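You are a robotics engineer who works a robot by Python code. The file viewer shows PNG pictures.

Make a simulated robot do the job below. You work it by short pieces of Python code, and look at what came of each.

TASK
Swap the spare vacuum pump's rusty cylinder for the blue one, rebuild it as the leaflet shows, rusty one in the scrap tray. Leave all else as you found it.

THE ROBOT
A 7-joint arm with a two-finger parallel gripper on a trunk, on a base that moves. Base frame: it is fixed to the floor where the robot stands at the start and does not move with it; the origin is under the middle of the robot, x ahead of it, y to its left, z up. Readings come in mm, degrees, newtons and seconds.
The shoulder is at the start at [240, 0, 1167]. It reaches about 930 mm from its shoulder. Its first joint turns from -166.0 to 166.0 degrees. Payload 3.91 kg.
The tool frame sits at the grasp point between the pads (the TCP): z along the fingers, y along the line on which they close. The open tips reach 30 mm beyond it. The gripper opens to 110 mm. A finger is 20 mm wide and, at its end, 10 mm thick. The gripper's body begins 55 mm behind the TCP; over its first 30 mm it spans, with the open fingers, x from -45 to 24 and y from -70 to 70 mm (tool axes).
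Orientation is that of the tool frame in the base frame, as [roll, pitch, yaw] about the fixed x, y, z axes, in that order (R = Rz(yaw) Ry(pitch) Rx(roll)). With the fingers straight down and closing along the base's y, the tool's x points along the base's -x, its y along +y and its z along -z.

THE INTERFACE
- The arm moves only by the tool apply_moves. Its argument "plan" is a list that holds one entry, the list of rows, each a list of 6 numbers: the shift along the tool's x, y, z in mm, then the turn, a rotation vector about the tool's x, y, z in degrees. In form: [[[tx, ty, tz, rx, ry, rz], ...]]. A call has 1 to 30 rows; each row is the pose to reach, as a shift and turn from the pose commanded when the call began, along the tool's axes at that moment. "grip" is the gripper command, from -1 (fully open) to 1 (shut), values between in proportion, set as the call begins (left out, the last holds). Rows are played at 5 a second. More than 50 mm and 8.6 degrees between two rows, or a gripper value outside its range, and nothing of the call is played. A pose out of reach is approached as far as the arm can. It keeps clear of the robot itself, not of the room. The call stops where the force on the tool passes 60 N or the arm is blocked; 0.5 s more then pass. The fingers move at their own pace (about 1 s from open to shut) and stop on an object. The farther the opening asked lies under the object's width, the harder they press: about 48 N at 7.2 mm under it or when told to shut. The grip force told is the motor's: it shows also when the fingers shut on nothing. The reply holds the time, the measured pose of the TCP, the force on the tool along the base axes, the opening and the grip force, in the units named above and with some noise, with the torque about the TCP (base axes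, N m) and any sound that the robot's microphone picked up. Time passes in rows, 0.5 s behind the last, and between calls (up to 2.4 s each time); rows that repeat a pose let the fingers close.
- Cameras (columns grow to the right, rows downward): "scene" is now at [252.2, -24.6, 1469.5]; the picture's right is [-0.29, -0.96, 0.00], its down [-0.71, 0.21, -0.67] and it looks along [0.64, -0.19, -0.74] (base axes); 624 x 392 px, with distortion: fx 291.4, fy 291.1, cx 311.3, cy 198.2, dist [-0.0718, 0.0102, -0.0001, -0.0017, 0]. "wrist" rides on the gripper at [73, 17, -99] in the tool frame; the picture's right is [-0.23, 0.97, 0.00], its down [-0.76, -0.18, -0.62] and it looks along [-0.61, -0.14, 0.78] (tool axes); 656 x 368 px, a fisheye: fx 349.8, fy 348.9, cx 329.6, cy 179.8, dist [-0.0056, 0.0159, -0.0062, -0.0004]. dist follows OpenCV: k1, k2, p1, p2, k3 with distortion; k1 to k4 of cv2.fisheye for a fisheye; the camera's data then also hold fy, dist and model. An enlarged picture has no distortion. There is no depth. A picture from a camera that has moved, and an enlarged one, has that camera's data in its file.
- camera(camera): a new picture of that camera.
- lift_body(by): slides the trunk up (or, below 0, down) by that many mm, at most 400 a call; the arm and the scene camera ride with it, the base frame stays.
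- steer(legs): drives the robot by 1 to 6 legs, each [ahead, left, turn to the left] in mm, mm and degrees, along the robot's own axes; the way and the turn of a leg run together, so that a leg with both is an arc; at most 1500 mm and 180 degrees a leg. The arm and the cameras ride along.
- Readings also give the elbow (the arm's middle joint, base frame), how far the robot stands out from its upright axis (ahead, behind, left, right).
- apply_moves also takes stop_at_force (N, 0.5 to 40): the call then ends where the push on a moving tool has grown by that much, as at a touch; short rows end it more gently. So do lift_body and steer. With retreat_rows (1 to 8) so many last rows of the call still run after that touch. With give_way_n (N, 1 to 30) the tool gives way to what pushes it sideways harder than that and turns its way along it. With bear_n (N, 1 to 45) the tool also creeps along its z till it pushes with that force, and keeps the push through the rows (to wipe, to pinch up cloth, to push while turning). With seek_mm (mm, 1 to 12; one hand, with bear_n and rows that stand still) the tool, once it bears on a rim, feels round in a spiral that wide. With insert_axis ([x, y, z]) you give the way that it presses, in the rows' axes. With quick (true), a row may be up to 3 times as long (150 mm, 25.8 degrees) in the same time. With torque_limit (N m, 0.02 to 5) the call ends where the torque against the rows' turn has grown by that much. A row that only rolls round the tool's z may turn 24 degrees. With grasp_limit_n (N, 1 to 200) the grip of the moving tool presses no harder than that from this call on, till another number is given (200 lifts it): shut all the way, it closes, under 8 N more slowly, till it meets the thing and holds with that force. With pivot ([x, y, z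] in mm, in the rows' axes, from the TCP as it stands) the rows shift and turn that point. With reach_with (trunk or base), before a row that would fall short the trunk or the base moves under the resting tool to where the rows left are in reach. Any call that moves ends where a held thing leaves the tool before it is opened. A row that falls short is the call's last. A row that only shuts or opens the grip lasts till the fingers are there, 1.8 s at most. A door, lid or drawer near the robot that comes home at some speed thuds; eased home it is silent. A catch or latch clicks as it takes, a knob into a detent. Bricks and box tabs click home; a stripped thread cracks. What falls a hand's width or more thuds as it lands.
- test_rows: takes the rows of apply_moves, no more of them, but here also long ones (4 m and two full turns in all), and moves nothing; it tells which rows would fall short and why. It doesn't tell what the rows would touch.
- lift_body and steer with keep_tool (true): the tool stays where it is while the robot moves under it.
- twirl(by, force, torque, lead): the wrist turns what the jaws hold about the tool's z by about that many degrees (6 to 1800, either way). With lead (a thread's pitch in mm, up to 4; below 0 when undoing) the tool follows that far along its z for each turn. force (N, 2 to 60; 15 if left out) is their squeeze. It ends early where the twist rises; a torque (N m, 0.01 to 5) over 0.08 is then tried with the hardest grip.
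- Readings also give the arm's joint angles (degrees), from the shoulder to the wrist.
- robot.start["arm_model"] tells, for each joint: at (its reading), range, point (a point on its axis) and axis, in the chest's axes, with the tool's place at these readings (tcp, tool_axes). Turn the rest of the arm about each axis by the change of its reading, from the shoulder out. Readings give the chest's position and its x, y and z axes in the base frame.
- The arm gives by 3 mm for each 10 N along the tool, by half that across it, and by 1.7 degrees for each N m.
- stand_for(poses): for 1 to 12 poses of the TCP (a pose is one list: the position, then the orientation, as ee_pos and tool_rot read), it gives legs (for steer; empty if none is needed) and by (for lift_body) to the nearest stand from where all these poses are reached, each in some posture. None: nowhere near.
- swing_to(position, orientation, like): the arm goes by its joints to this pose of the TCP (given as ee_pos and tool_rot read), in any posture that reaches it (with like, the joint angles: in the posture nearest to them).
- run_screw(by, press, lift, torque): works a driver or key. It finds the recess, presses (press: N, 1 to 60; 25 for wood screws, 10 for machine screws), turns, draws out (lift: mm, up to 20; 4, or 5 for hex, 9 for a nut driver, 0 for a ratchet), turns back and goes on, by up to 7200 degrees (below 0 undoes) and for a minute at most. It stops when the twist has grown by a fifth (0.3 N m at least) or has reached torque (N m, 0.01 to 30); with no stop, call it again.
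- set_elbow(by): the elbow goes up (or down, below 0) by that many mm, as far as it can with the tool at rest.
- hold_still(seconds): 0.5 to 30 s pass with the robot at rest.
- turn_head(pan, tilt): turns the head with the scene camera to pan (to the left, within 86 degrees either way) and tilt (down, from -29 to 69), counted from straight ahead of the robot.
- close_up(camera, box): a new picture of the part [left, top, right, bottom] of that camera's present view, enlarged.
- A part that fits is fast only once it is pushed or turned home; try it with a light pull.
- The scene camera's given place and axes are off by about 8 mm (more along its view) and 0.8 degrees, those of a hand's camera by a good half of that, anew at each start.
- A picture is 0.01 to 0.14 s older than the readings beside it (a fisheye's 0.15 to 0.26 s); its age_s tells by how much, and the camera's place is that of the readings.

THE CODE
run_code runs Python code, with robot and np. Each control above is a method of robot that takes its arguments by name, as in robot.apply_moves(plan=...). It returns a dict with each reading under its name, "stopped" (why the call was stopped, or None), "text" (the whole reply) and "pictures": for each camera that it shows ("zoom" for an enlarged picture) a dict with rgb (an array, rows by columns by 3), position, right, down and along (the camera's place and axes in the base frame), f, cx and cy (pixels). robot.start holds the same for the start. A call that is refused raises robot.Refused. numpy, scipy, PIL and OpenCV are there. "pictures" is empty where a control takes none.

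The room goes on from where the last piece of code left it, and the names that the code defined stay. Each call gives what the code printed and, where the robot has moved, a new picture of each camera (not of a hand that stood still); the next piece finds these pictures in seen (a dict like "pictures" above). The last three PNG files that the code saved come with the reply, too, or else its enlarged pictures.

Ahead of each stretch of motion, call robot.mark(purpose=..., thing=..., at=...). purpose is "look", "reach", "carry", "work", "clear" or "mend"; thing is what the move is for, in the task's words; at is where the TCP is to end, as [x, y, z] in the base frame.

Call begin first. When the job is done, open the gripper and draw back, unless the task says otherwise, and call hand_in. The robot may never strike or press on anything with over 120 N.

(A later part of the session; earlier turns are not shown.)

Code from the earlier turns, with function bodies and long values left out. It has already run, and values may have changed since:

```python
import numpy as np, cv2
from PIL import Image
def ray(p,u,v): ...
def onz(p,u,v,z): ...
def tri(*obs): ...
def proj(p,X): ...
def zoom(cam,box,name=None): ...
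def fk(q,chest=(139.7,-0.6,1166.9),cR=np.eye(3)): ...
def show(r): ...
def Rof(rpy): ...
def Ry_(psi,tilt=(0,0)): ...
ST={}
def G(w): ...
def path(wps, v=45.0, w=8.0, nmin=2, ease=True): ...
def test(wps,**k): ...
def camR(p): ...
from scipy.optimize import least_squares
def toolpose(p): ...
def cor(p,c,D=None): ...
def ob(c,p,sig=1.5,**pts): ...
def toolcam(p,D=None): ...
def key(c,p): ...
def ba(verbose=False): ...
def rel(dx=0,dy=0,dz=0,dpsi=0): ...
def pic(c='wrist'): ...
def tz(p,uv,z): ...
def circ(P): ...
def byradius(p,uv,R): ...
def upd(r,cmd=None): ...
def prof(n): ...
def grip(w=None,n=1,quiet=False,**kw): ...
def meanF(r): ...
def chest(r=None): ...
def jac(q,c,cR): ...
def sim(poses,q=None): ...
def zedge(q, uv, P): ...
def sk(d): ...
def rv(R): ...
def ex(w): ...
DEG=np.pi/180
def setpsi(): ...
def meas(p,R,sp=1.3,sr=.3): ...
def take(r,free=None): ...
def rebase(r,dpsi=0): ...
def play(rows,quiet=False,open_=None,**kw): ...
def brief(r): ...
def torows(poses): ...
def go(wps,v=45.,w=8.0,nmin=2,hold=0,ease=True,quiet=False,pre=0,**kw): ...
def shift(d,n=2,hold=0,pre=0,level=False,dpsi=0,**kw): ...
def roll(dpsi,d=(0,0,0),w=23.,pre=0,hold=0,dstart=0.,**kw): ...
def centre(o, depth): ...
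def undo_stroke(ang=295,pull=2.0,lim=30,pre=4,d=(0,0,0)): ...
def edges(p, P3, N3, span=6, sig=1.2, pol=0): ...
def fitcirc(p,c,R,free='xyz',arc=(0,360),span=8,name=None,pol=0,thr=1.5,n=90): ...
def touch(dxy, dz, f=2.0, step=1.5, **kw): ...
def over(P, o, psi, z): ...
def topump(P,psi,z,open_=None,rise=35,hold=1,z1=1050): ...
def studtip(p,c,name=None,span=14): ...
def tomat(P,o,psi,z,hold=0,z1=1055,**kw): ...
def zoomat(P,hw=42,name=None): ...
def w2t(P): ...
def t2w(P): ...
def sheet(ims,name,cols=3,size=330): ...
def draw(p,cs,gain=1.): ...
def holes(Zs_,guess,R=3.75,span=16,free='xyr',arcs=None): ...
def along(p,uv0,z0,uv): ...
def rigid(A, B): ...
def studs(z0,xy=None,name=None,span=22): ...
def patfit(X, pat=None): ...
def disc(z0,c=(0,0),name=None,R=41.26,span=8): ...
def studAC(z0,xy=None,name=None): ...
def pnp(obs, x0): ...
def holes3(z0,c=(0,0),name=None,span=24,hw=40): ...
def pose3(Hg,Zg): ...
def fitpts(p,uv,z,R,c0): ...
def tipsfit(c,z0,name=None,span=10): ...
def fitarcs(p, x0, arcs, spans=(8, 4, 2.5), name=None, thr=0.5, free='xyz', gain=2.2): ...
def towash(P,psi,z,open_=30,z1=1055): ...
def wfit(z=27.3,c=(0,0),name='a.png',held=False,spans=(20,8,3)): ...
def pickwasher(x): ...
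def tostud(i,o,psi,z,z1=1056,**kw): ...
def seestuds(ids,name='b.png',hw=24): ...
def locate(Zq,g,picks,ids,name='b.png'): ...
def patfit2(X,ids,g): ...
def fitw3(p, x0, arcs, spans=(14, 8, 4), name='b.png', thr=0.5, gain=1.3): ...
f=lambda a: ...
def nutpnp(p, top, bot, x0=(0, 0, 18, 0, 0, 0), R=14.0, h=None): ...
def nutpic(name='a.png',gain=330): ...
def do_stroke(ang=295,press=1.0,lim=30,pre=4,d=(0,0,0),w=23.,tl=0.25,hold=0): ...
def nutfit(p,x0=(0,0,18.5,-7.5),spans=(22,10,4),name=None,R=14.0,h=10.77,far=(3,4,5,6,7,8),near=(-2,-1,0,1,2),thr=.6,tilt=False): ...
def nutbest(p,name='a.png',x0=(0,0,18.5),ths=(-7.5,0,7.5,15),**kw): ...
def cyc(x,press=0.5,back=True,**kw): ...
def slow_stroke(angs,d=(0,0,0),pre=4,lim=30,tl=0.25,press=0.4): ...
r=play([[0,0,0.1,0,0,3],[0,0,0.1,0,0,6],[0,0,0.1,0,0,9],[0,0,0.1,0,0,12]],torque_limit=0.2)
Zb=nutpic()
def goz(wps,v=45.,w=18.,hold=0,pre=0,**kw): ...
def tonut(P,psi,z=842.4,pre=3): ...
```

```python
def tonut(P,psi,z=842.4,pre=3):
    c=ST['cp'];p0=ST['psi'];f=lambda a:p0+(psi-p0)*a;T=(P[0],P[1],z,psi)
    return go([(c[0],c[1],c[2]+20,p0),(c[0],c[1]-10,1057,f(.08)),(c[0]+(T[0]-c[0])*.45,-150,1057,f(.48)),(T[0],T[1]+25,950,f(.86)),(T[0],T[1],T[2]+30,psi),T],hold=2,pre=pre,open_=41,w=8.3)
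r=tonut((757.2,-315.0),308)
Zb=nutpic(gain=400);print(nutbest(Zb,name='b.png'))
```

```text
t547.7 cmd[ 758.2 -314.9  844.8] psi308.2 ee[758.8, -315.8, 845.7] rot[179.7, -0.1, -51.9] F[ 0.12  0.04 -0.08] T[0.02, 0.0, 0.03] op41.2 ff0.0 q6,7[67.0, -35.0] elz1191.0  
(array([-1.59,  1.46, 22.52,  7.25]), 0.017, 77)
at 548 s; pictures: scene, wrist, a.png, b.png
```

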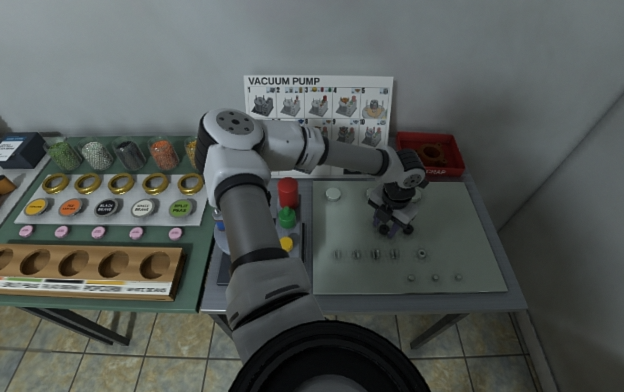

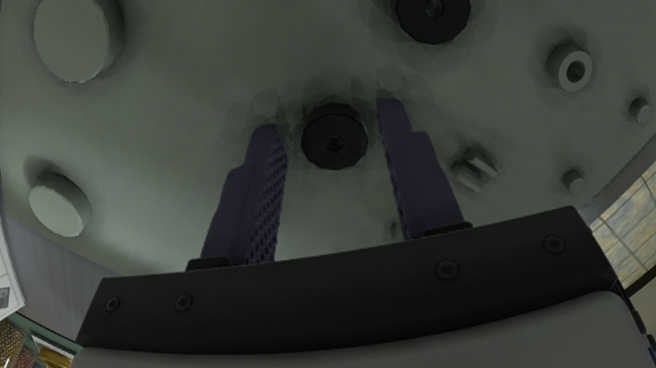

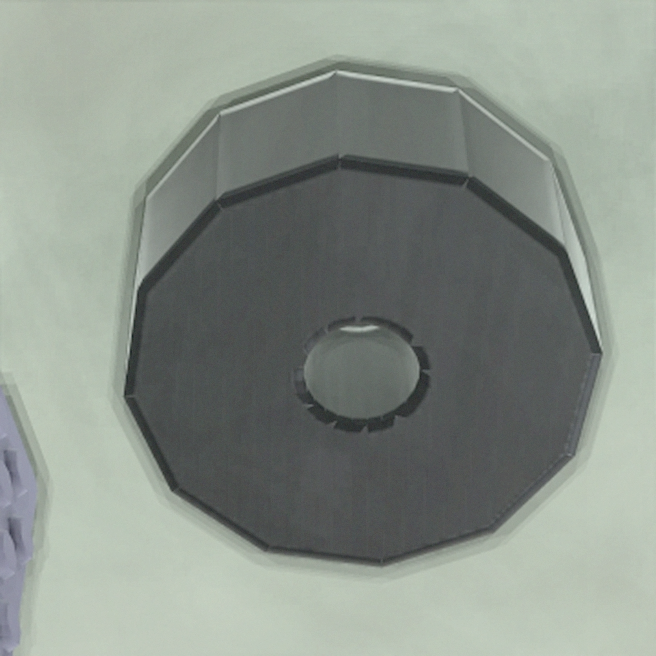

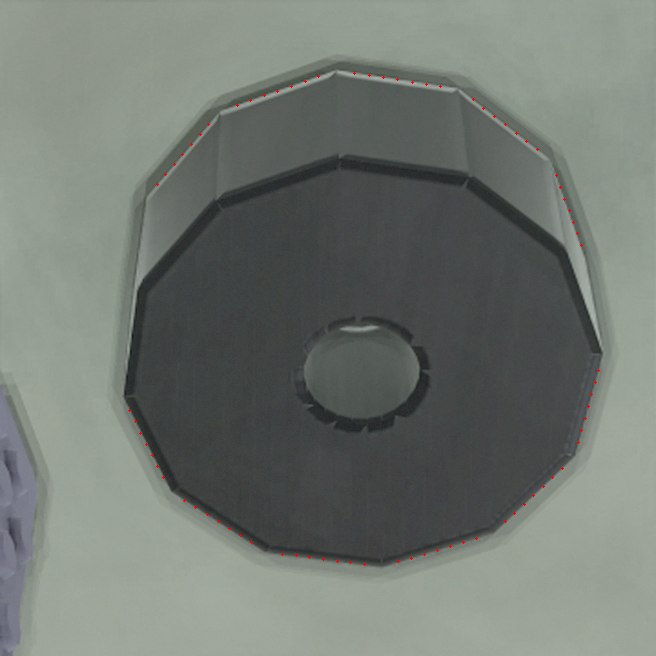

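```python
rows=[[-0.9,0.8,3.2,0,0,0],[-1.1,1.0,4.1,0,0,0]]
r=play(rows+[rows[-1]]*5,grip=1.0,grasp_limit_n=45)
robot.mark(purpose='carry',thing='second thumb nut',at=[742.8,86.8,1019.5])
r=shift((0,0,10),n=3,hold=2)
Zb=nutpic(gain=400);print(nutbest(Zb,name='b.png',far=(4,5,6,7),near=(-1,0,1)))
```

```text
t549.2 cmd[ 756.7 -314.6  841.7] psi308.2 ee[756.8, -314.2, 843.6] rot[179.7, -0.2, -51.9] F[0.17 0.08 0.39] T[0.01, 0.03, 0.03] op26.5 ff48.4 q6,7[66.7, -35.2] elz1191.6  
t550.3 cmd[ 756.8 -314.6  851.7] psi308.2 ee[757.1, -315.1, 852.7] rot[179.7, -0.1, -51.9] F[ 0.6  -0.22 -0.26] T[0.02, 0.02, -0.02] op26.5 ff48.1 q6,7[67.3, -35.1] elz1193.0  
(array([-1.15, -0.1 , 19.76,  6.91]), 0.012, 47)
at 550 s; pictures: scene, wrist, a.png, b.png
```

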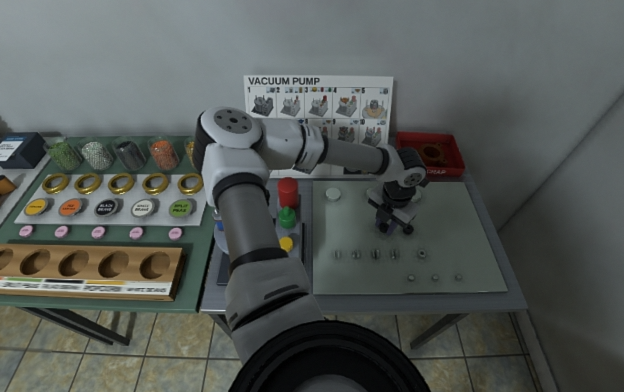

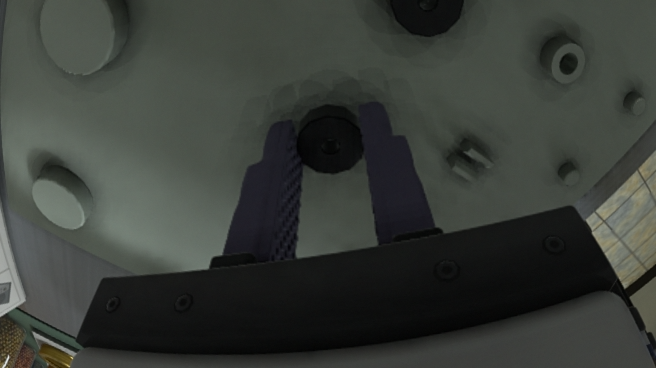

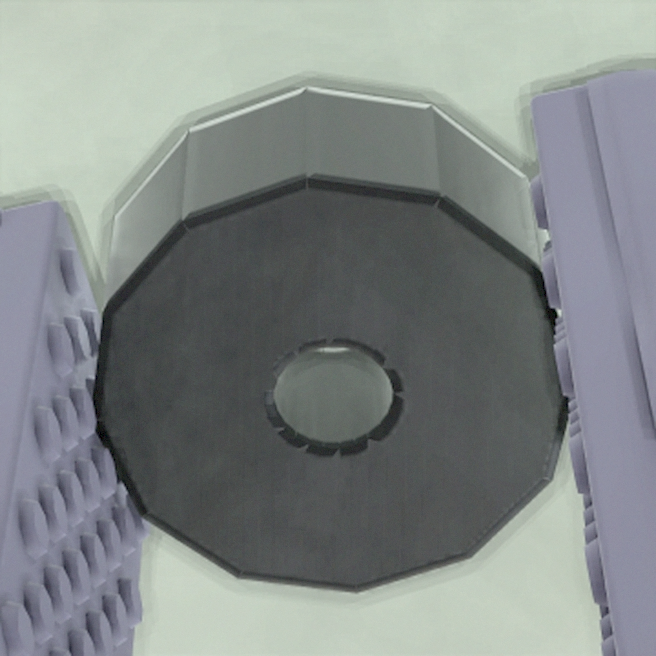

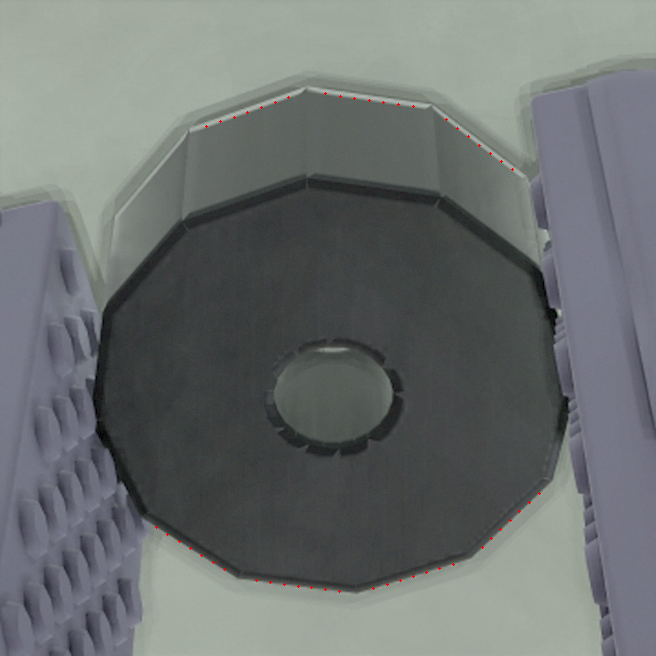

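```python
y,e=nutpnp(Zb,[(-1,183,219),(0,307,175),(1,441,196),(-2,106,310),(8,145,517),(7,238,576),(6,356,592),(5,474,557),(4,552,479)],[(-2,114,219),(-1,189,128),(0,307,87),(1,433,104),(2,528,176)],x0=(0,0,18,0,0,7));print(y,e)
M=ex(np.array([y[3],y[4],0])*DEG);oN=y[:3]+M@[0,0,15.5];print('bottom',oN)
zH=994.3+3.5+oN[2];print(zH)
r=tostud(1,oN,480,zH,z1=1062,w=8.3)
g,Zq=seestuds([0,1,2]);print(g)
Zn=zoom('wrist',[255,70,425,240]);Image.fromarray(np.clip(Zn['rgb']*1.8,0,255).astype(np.uint8)).save('a.png')
```

```text
[-0.75  0.1  19.46  0.56 -0.58  7.03 10.77] 1.2860744878876962
bottom [-0.91 -0.05 34.96]
1032.7626637174376
t555.7 cmd[ 742.3   87.6 1032.8] psi480.0 ee[741.8, 87.3, 1034.1] rot[-179.8, 0.1, 119.8] F[ 0.32  0.01 -0.3 ] T[0.0, -0.01, 0.02] op26.5 ff48.1 q6,7[81.8, -154.2] elz1282.1  
[[-45.77 -81.2   38.54]
 [ -0.94   0.07  38.54]
 [-91.38 -20.19  38.54]]
at 556 s; pictures: scene, wrist, b.png, a.png
```

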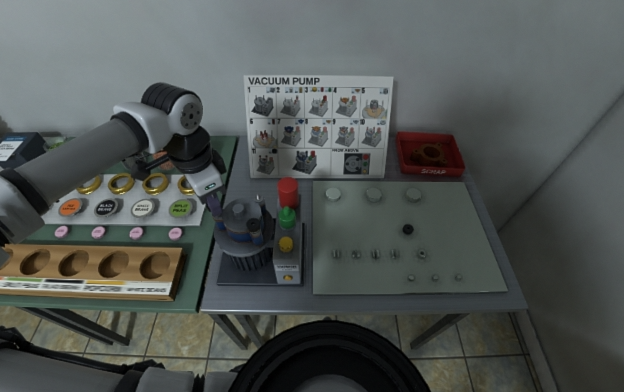

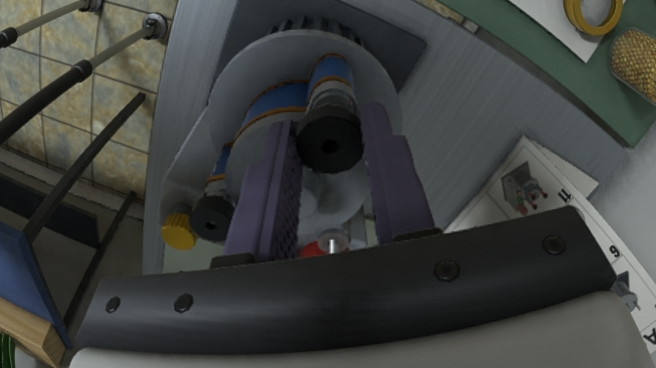

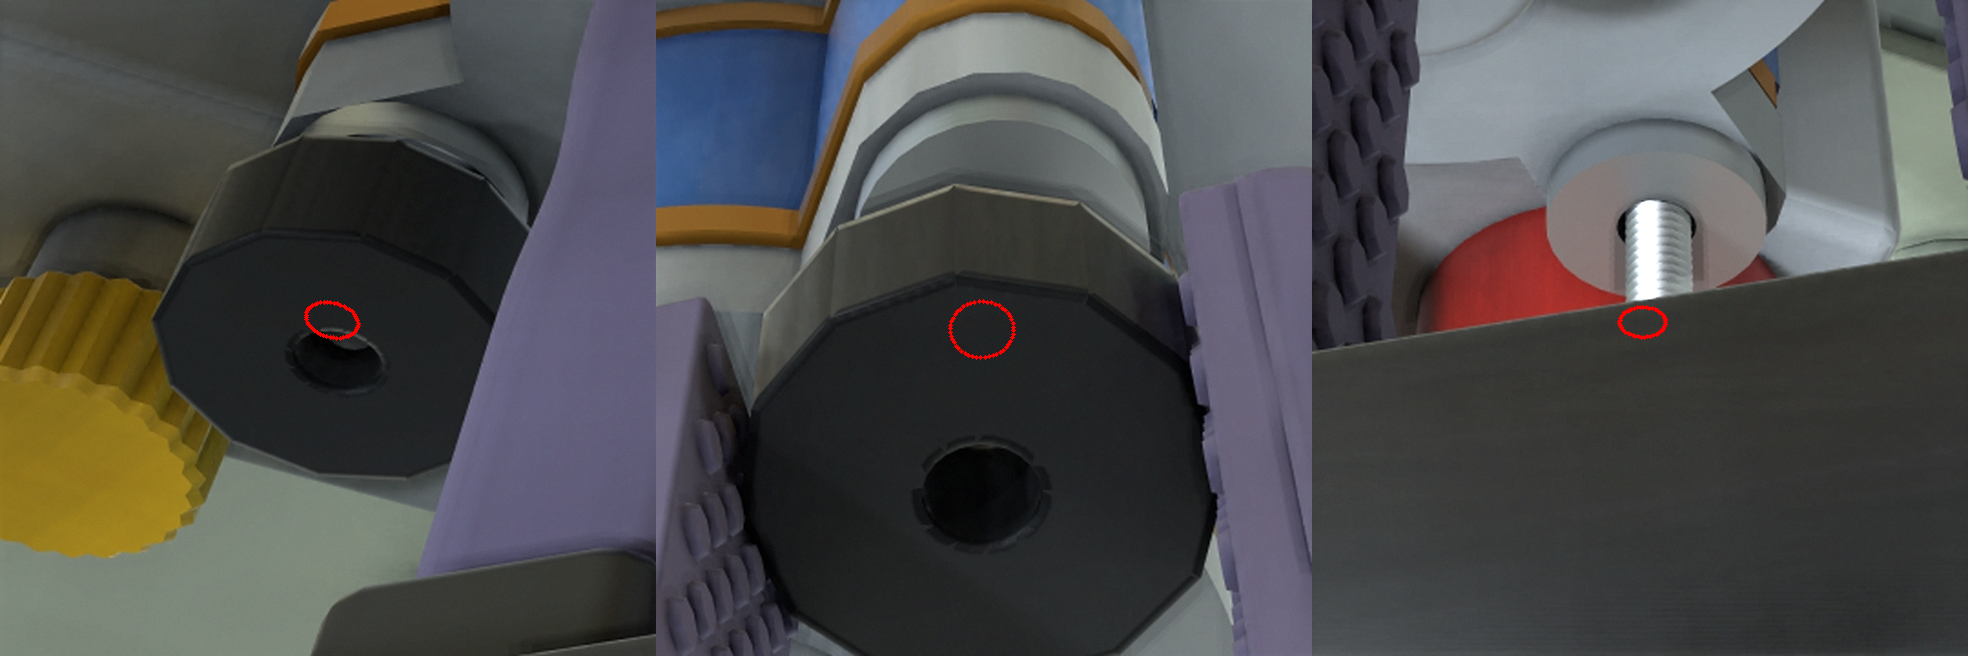

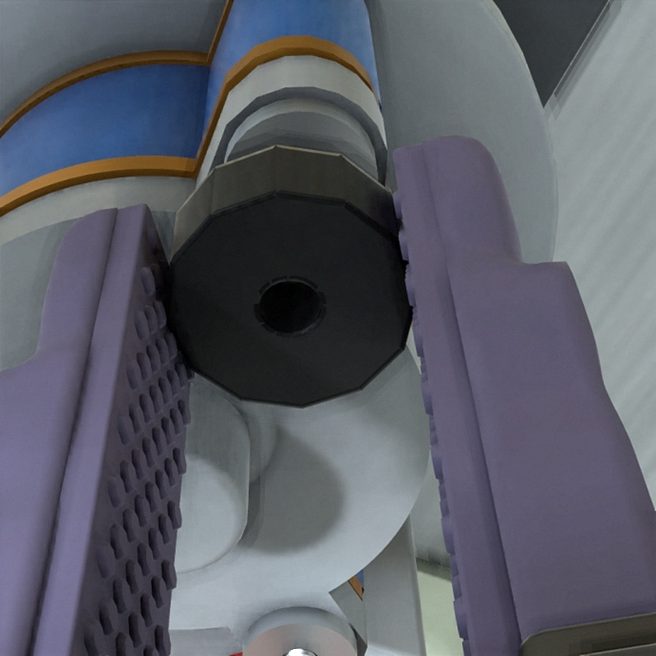

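```python
ptsB=[(868-656,197),(890-656,160),(940-656,129),(1000-656,119),(1060-656,130),(1110-656,164),(1143-656,222)]
for z in (37.5,38.5,39.5,40.5):
    a=tz(Zq[0],[(338,361)],z-3.0)[0]-g[0];c=tz(Zq[2],[(347,228)],z+12.45)[0]-g[2]
    w0=fitpts(Zq[1],ptsB,z+12.45,10,g[1]);w=fitcirc(Zq[1],w0[:3],10,free='xy',span=3,arc=(-65,75),thr=.3)
    print(z,'from A',(g[1]+a)[:2],'from C',(g[1]+c)[:2],'washer B',w[0][:2],'stud',w[0][:2]+[.45,.32],w[1:])
print(fitcirc(Zq[1],w[0][:3],10,free='xyz',span=3,arc=(-65,80),thr=.3,name='a.png'))
```

```text
37.5 from A [-1.67  1.46] from C [-2.23  1.41] washer B [-2.35  1.14] stud [-1.9   1.46] (0.019, 85)
38.5 from A [-2.59  0.73] from C [-3.36  1.17] washer B [-2.79  1.05] stud [-2.34  1.37] (0.015, 85)
39.5 from A [-3.5 -0. ] from C [-4.49  0.93] washer B [-3.23  0.95] stud [-2.78  1.27] (0.016, 86)
40.5 from A [-4.41 -0.73] from C [-5.62  0.69] washer B [-3.67  0.85] stud [-3.22  1.17] (0.018, 88)
(array([-2.93,  1.02, 51.26, 10.  ]), 0.016, 85)
at 556 s; pictures: a.png
```

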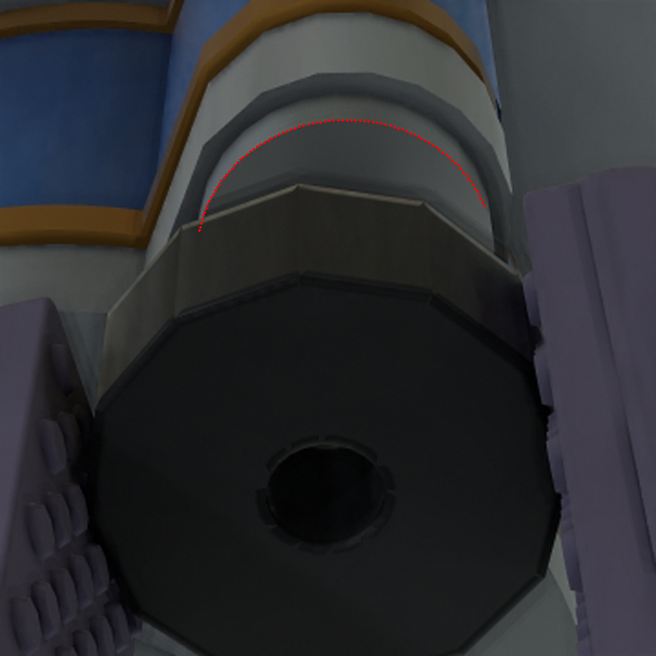

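```python
rows=[[-0.7,0.8,z,0,0,0] for z in (0.8,1.8,2.8,3.8,4.8,6,8,10,11.5,12.7)]
r=play(rows,stop_at_force=4.5)
Zb=nutpic();g,Zq=seestuds([0,1,2]);print(g)
```

```text
t558.0 cmd[ 743.3   87.4 1020.1] psi480.0 ee[743.4, 87.2, 1022.8] rot[-179.9, 0.0, 119.8] F[0.2 1.4 2.4] T[0.04, 0.03, 0.04] op26.5 ff47.9 q6,7[81.4, -154.7] elz1272.5  
[[-45.07 -82.    25.84]
 [ -0.24  -0.73  25.84]
 [-90.68 -20.99  25.84]]
at 558 s; pictures: scene, wrist, a.png, b.png
```

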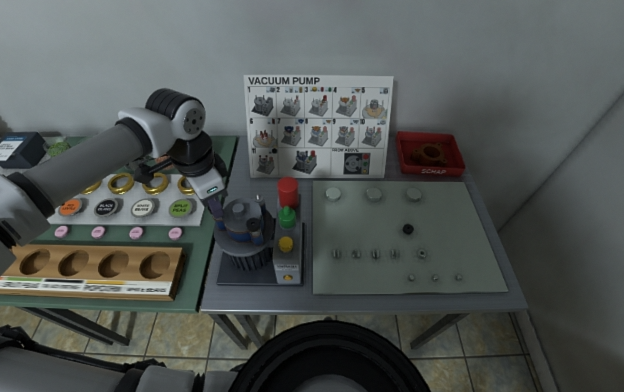

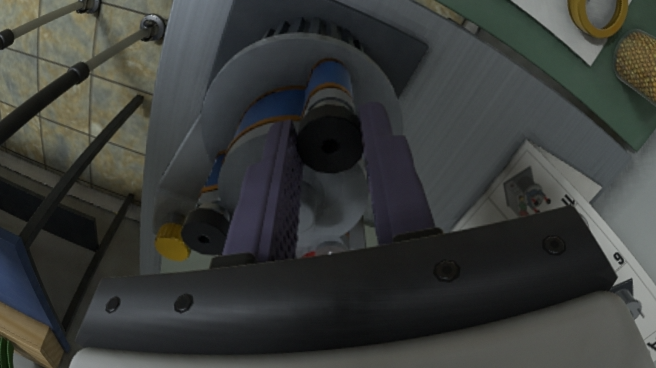

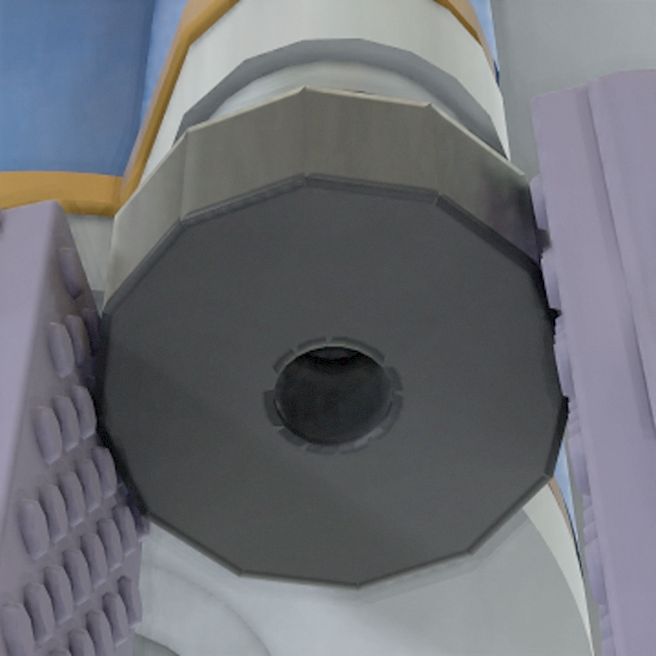

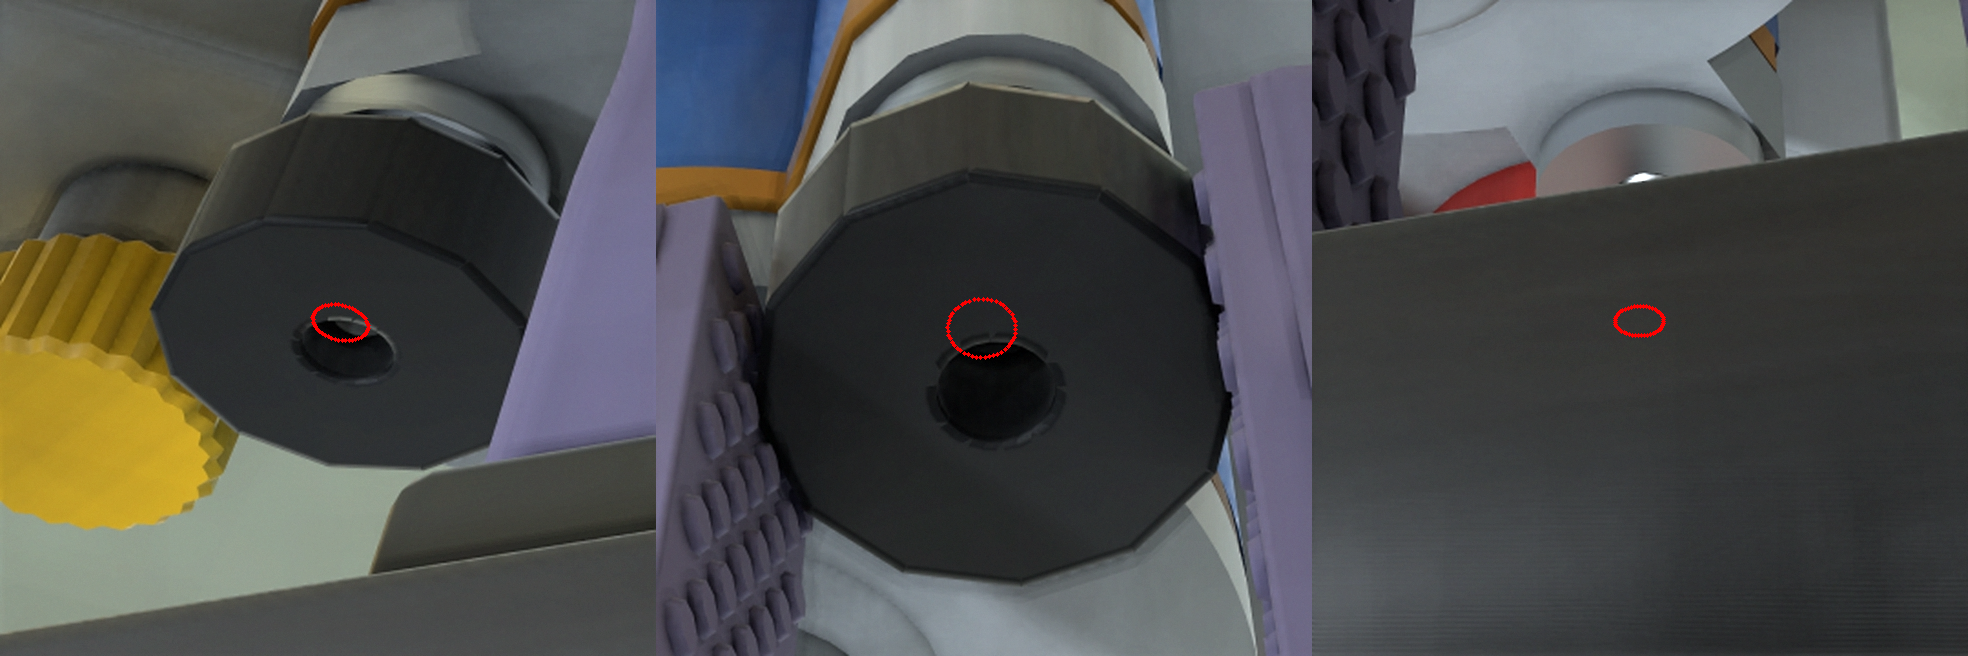

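```python
def first_stroke(o,ang=300,press=0.7,lim=45,tl=0.25,w=23.):
    n=int(np.ceil(ang/w+2));t=prof(n);o=np.array([o[0],o[1],0.]);rows=[]
    for a in t:
        d=(o-ex(np.array([0,0,ang*a*DEG]))@o)*0.7+[0,0,press*min(1,4*a)+ang/360*a];rows.append([*d,0.,0.,ang*a])
    return play(rows,torque_limit=tl)
robot.mark(purpose='work',thing='second thumb nut',at=[742.9,86.9,1015.5])
r=first_stroke((-0.75,0.1))
Zb0=nutpic('b.png')
if not r['stopped']:
    c=np.array([742.9,86.9])-ST['cp'][:2]
    r=roll(300,pre=3,open_=36,hold=1,d=(*np.clip(c,-.8,.8),0.3));Zb=nutpic();print(nutbest(Zb))
```

```text
t561.6 cmd[ 743.1   86.9 1018.6] psi180.0 ee[741.8, 85.6, 1020.2] rot[-179.9, 0.2, -179.6] F[-0.6  0.6  4.4] T[0.0, 0.06, 0.01] op26.5 ff48.2 q6,7[96.7, 142.0] elz1181.1  
t567.2 cmd[ 742.8   86.8 1018.8] psi480.0 ee[741.7, 85.3, 1018.9] rot[179.9, 0.2, 120.0] F[-0.8 -0.2 -0.1] T[-0.03, -0.02, 0.01] op36.3 ff0.0 q6,7[78.8, -154.3] elz1282.8  
(array([ 1.77,  0.72, 13.6 ,  5.88]), 0.033, 57)
at 567 s; pictures: scene, wrist, b.png, a.png
```

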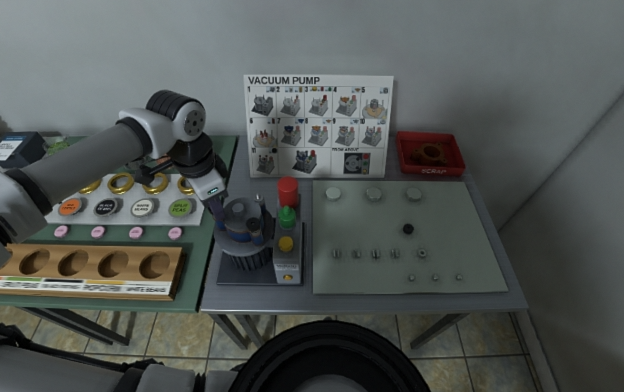

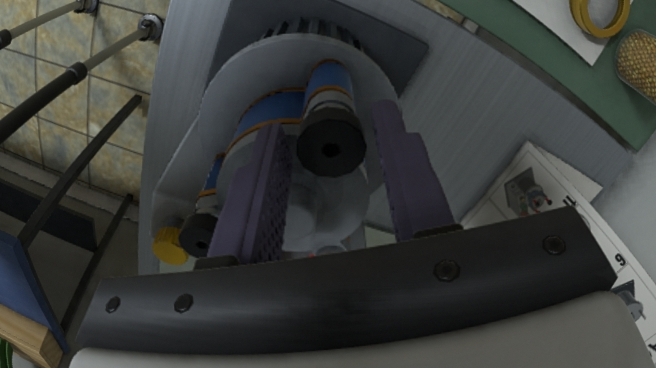

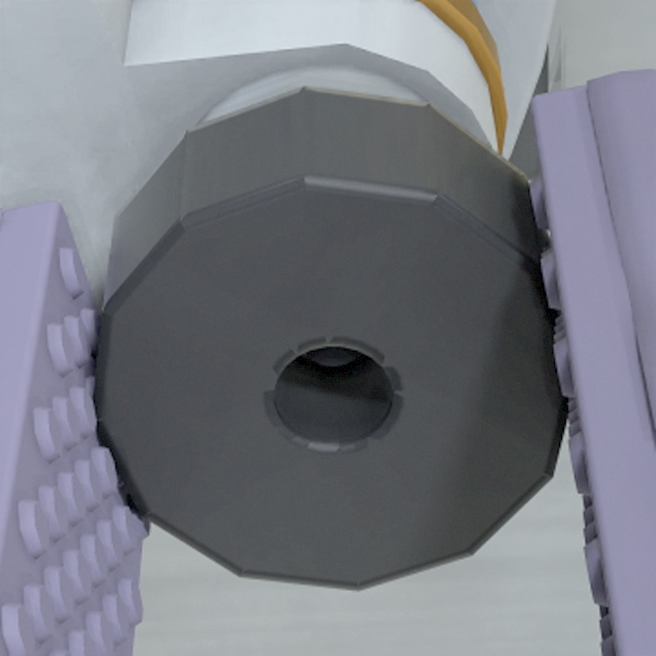

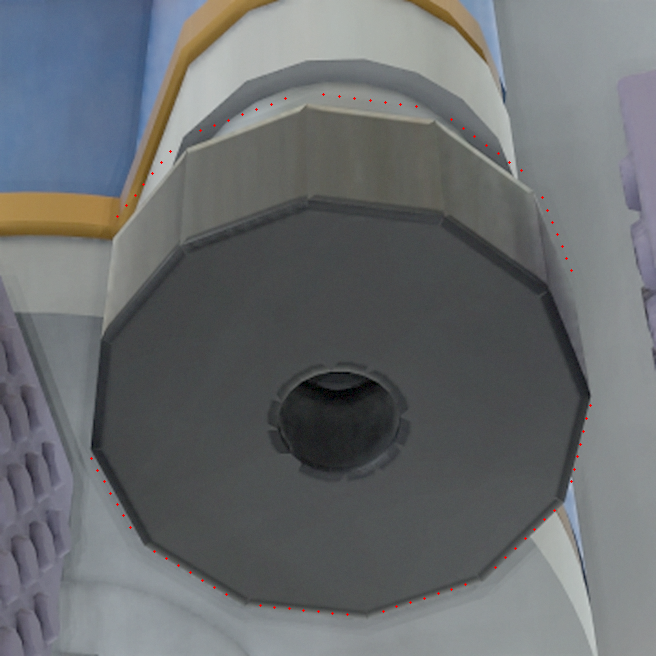

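```python
def nutc(Zb,z):
    # centre of the nut's top from its far silhouette at a given depth
    best=None
    for th in (-7.5,0,7.5,15):
        for x0 in (-1.2,0.3):
            x=np.array([x0,0,z,th]);q=toolcam(Zb);o=q['position'];t=np.linspace(.15,.85,7);R=14.
            for sp in (20,8,4):
                D=[];K=[]
                for k in (3,4,5,6,7,8):
                    a0,a1=(x[3]+30*k)*DEG,(x[3]+30*k+30)*DEG;A=R*np.array([np.cos(a0),np.sin(a0),0]);B=R*np.array([np.cos(a1),np.sin(a1),0]);am=(a0+a1)/2
                    E,s=edges(Zb,x[:3]+A+np.outer(t,B-A),np.tile([np.cos(am),np.sin(am),0],(7,1)),sp)
                    for e in E[s>.6]: D.append(ray(q,*e)[1]);K.append(k)
                D=np.array(D);K=np.array(K);P=o+D*((z-o[2])/D[:,2])[:,None]
                res=lambda v:(P[:,0]-v[0])*np.cos((v[2]+30*K+15)*DEG)+(P[:,1]-v[1])*np.sin((v[2]+30*K+15)*DEG)-R*np.cos(15*DEG)
                so=least_squares(res,x[[0,1,3]],loss='cauchy',f_scale=.08);x[[0,1,3]]=so.x
            sc=np.sum(np.abs(res(so.x))<.12)
            if best is None or sc>best[1]: best=(x.copy(),sc)
    return best
def cyc2(top,psi_ang=300,w=23.,press=0.4,back=True,tl=0.25):
    # top: expected height of the nut's top
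    dep=ST['cp'][2]+0.6-top;x,sc=nutc(nutpic(),dep);print('   nut',x,sc)
    d=np.clip([x[0]*.5,x[1]*.5,dep-19.0],-1,1)
    r=do_stroke(psi_ang,press=press,d=d,w=w,tl=tl)
    if not r['stopped'] and back: r=roll(psi_ang,pre=3,open_=36,hold=1,d=(0,0,press))
    return r
ims=[];top=1000.9
for k in range(3):
    r=cyc2(top,w=23. if k<2 else 20.);top-=.83
    Zb=nutpic();ims.append(np.array(Image.open('a.png')))
    if r['stopped']: break
sheet(ims,'a.png',cols=3,size=656)
```

```text
nut [-2.02 -0.27 18.5   5.84] 35
t571.6 cmd[ 743.2   85.9 1018.1] psi180.0 ee[743.5, 86.3, 1019.0] rot[-179.9, 0.1, -179.8] F[4.2 1.8 0.9] T[-0.04, -0.16, 0.02] op25.3 ff25.9 q6,7[96.6, 142.2] elz1177.3  
t576.6 cmd[ 743.1   85.9 1018.4] psi480.0 ee[742.3, 84.7, 1018.6] rot[-180.0, 0.1, 120.1] F[ 0.9 -0.1 -1.1] T[-0.01, -0.01, 0.02] op36.2 ff0.1 q6,7[77.4, -154.0] elz1287.8  
   nut [-0.42  0.72 18.97  3.24] 36
t581.6 cmd[ 743.5   85.9 1017.2] psi180.0 ee[742.6, 85.5, 1017.9] rot[179.8, 0.1, 180.0] F[0.1 3.6 1.1] T[-0.01, 0.01, 0.02] op26.8 ff27.0 q6,7[96.4, 142.3] elz1181.7  
t586.3 cmd[ 743.5   86.  1017.7] psi480.0 ee[744.4, 86.5, 1018.0] rot[-180.0, 0.2, 120.1] F[-0.5  0.5 -0.7] T[-0.02, 0.04, 0.01] op35.8 ff0.0 q6,7[78.2, -154.2] elz1285.7  
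   nut [ 0.39 -0.28 19.08  7.68] 41
t591.5 cmd[ 743.3   86.1 1016.4] psi180.0 ee[743.1, 86.1, 1017.6] rot[179.9, 0.1, -179.7] F[ 1.4 -0.3  2.1] T[-0.1, -0.16, 0.04] op26.6 ff26.1 q6,7[96.3, 142.2] elz1179.7  
t596.1 cmd[ 743.3   86.  1016.7] psi480.0 ee[742.9, 85.9, 1015.7] rot[179.7, -0.1, 120.1] F[ 0.8 -0.4  0.1] T[-0.03, 0.0, 0.0] op35.8 ff0.0 q6,7[78.5, -154.7] elz1282.5
at 596 s; pictures: scene, wrist, a.png
```

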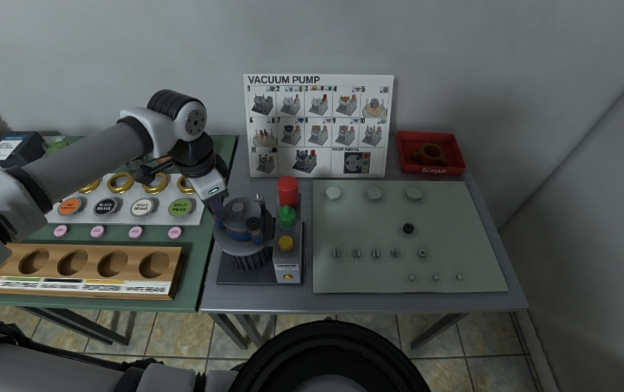

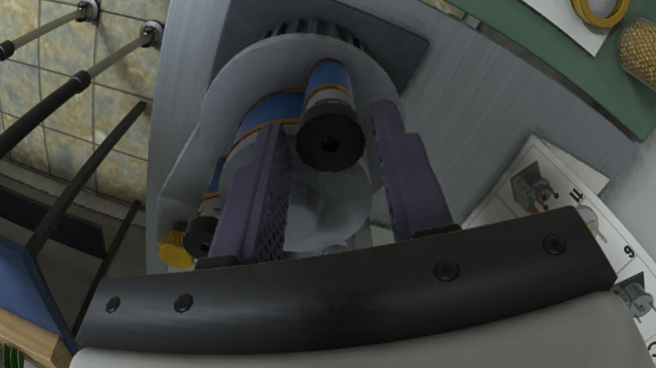

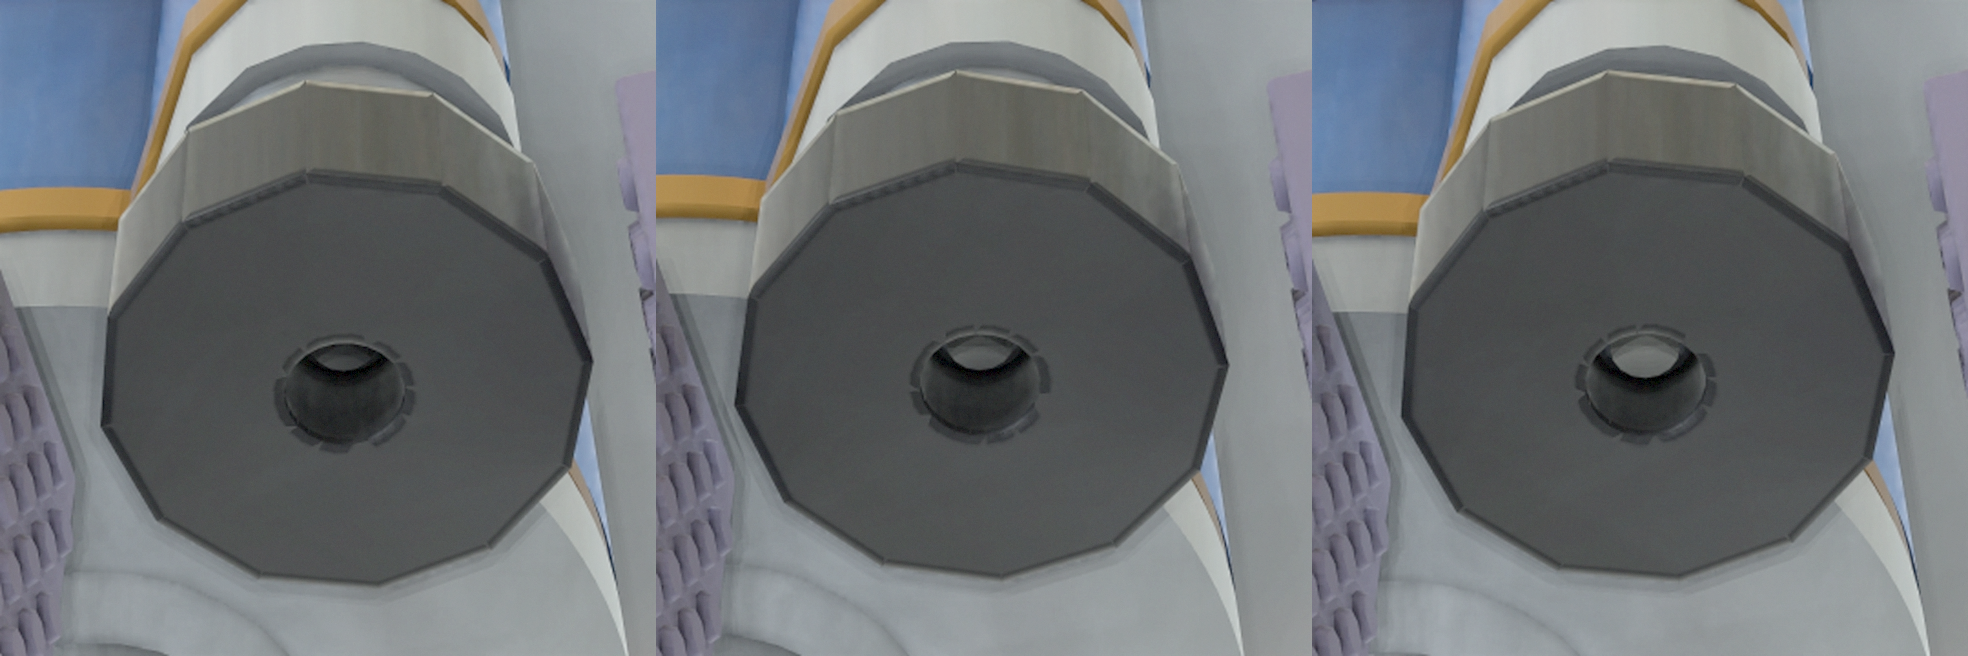

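```python
dep=ST['cp'][2]+0.6-998.3;x,sc=nutc(nutpic(),dep);print(x,sc)
d=np.clip([x[0]*.5,x[1]*.5,dep-18.8],-1,1)
angs=[8,16,22,22,22,22,22,20,18,16,14,12,10,9,8,7,7,6,6,6,6,6,6,6,6,6];print(sum(angs))
r=slow_stroke(angs,d=d,tl=0.42,press=0.3)
Zb=nutpic()
```

```text
[ 0.28  0.22 19.    3.96] 39
309
t603.9 cmd[ 743.3   86.2 1015.4] psi198.7 ee[743.4, 85.7, 1016.5] rot[179.9, 0.1, -161.3] F[ 0.3  1.5 -0.2] T[-0.12, -0.1, -0.15] op25.3 ff26.4 q6,7[95.7, 123.7] elz1183.6 | STOP: stopped in row 26: the torque grew by the amount asked; the commanded pose is now the meas 
  turned 281.299997640152 s z of: [50.0, -290.0]
trunk travel left (down, up): [-678.0, 5.0]
robot x, y, heading: [122.0, -28.5, -11.7]
stands out: [634.0, 340.0, 426.0, 340.0]
chest position: [258.7, -54.8, 1161.8]
chest axes: [[0.9791, -0.2033, 0.0], [0.2033, 0.9791, -0.0001], [0.0, 0.0001, 1.0]]
head pan, tilt: [4.1, 52.0]
stopped in row 26: the torque grew by the amount asked; the commanded pose is now the measured one
at 604 s; pictures: scene, wrist, a.png
```

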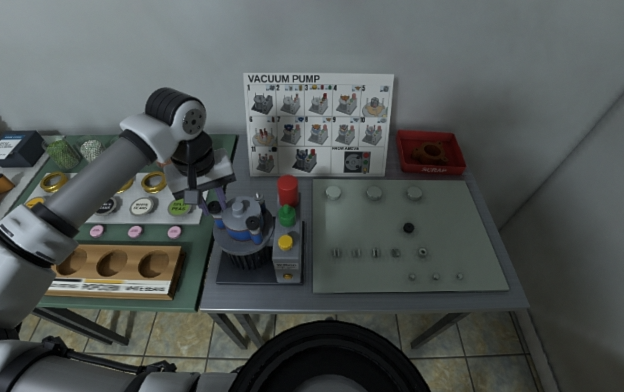

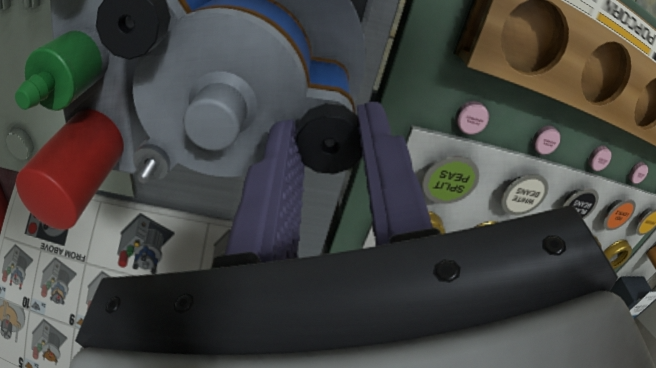

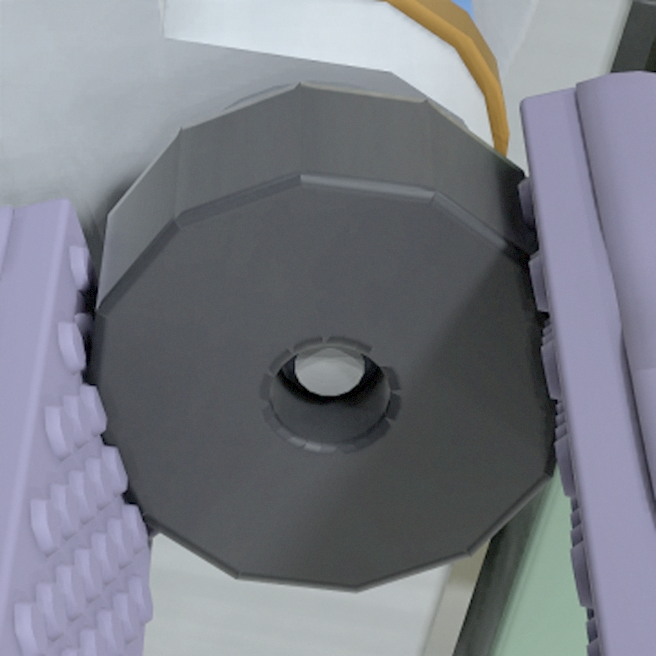

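```python
r=play([[0,0,0,0,0,2.5],[0,0,0,0,0,5],[0,0,0,0,0,5]])
```

```text
t604.6 cmd[ 743.3   86.2 1015.4] psi193.7 ee[743.5, 85.7, 1016.5] rot[179.9, 0.1, -164.8] F[ 0.5 -0.6 -0.4] T[0.12, 0.0, 0.42] op25.4 ff26.6 q6,7[95.7, 127.3] elz1180.4
at 605 s; pictures: scene, wrist
```

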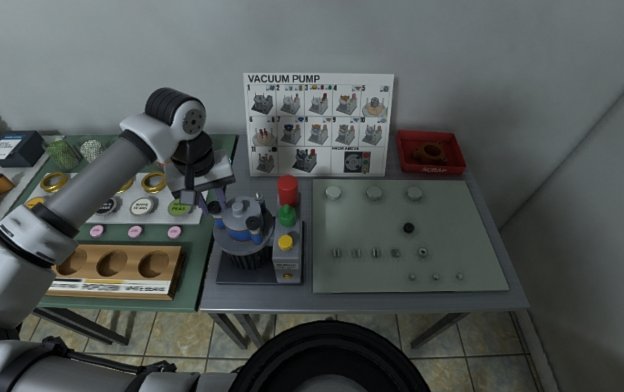

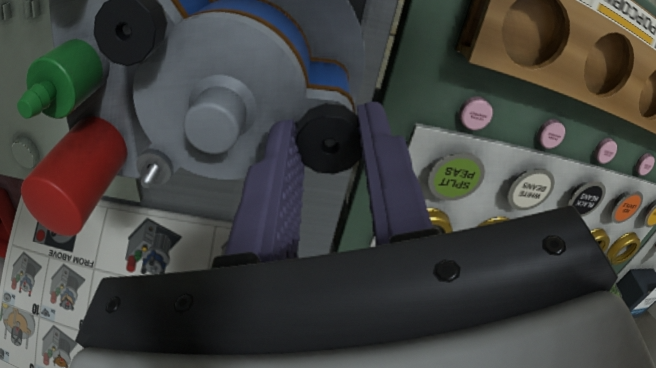

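```python
robot.mark(purpose='reach',thing='third thumb nut',at=[749.1,-380.3,842])
r=tonut((749.1,-380.3),320,z=842.0)
Zb=nutpic(gain=400);print(nutbest(Zb,name='b.png'))
```

```text
t610.0 cmd[ 752.2 -380.1  841.2] psi320.4 ee[751.8, -380.5, 841.2] rot[-179.8, -0.2, -39.5] F[-0.11  0.24  0.06] T[0.0, 0.0, -0.04] op41.3 ff0.0 q6,7[67.3, -50.5] elz1185.2  
(array([-2.38,  0.26, 19.7 , 17.06]), 0.029, 25)
at 610 s; pictures: scene, wrist, a.png, b.png
```

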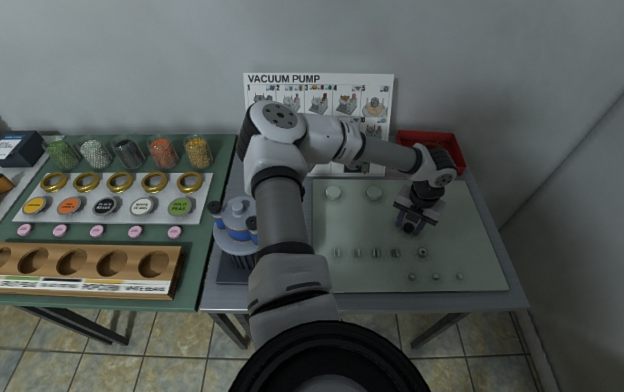

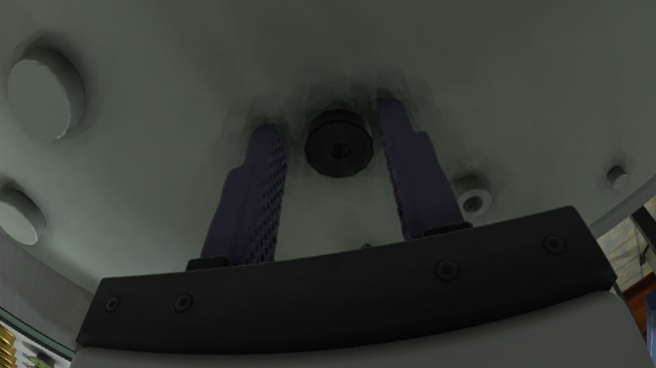

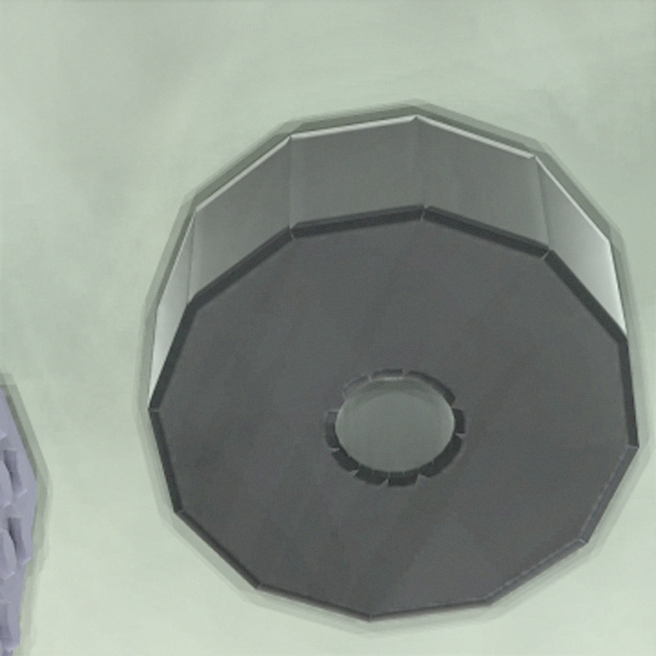

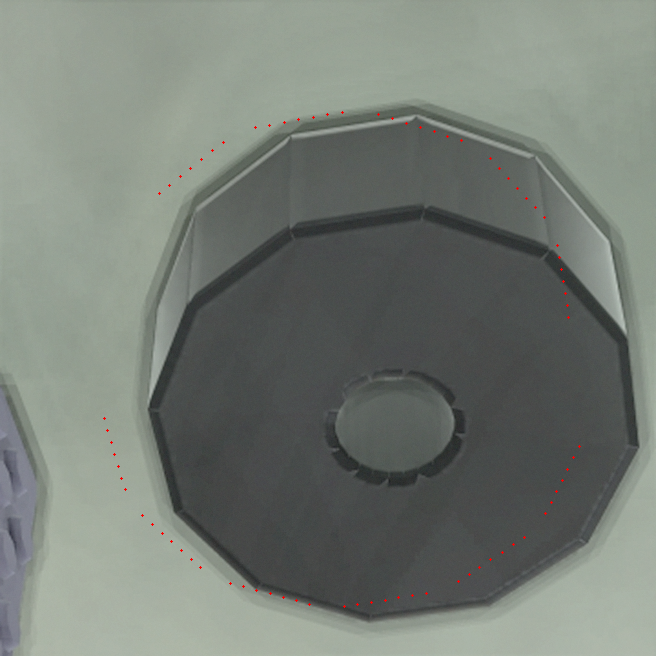

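```python
y,e=nutpnp(Zb,[(-1,189,302),(0,290,229),(1,424,206),(2,550,248),(3,628,337),(4,639,447),(5,587,543),(6,490,604),(7,369,621),(8,256,588),(9,175,513),(10,149,408)],[(-1,196,210),(0,290,136),(1,417,116),(2,536,155),(3,610,241)],x0=(-2,3,18,0,0,-10));print(y,e)
```

```text
[ -2.49   3.23  17.84   0.25  -0.51 -11.72  10.7 ] 0.7705294071850898
at 610 s; pictures: none, as the robot has not moved
```

```python
rows=[[-2.0,2.6,-0.4,0,0,-3.5],[-2.2,2.9,-0.5,0,0,-4.2]]
r=play(rows+[rows[-1]]*5,grip=1.0,grasp_limit_n=45)
robot.mark(purpose='carry',thing='third thumb nut',at=[770.4,-1.7,1019.5])
r=shift((0,0,10),n=3,hold=2)
Zb=nutpic(gain=400)
```

```text
t611.5 cmd[ 749.  -380.8  841.7] psi324.6 ee[749.8, -380.6, 842.6] rot[-179.8, -0.3, -35.5] F[-0.29  0.04  0.5 ] T[0.0, -0.03, 0.0] op26.5 ff48.3 q6,7[67.3, -55.1] elz1186.3  
t612.6 cmd[ 748.7 -380.8  851.6] psi324.6 ee[747.2, -381.6, 852.1] rot[-179.8, -0.3, -35.5] F[-0.28  0.11  0.01] T[-0.03, -0.02, 0.01] op26.5 ff47.9 q6,7[67.9, -55.1] elz1190.4
at 613 s; pictures: scene, wrist, a.png
```

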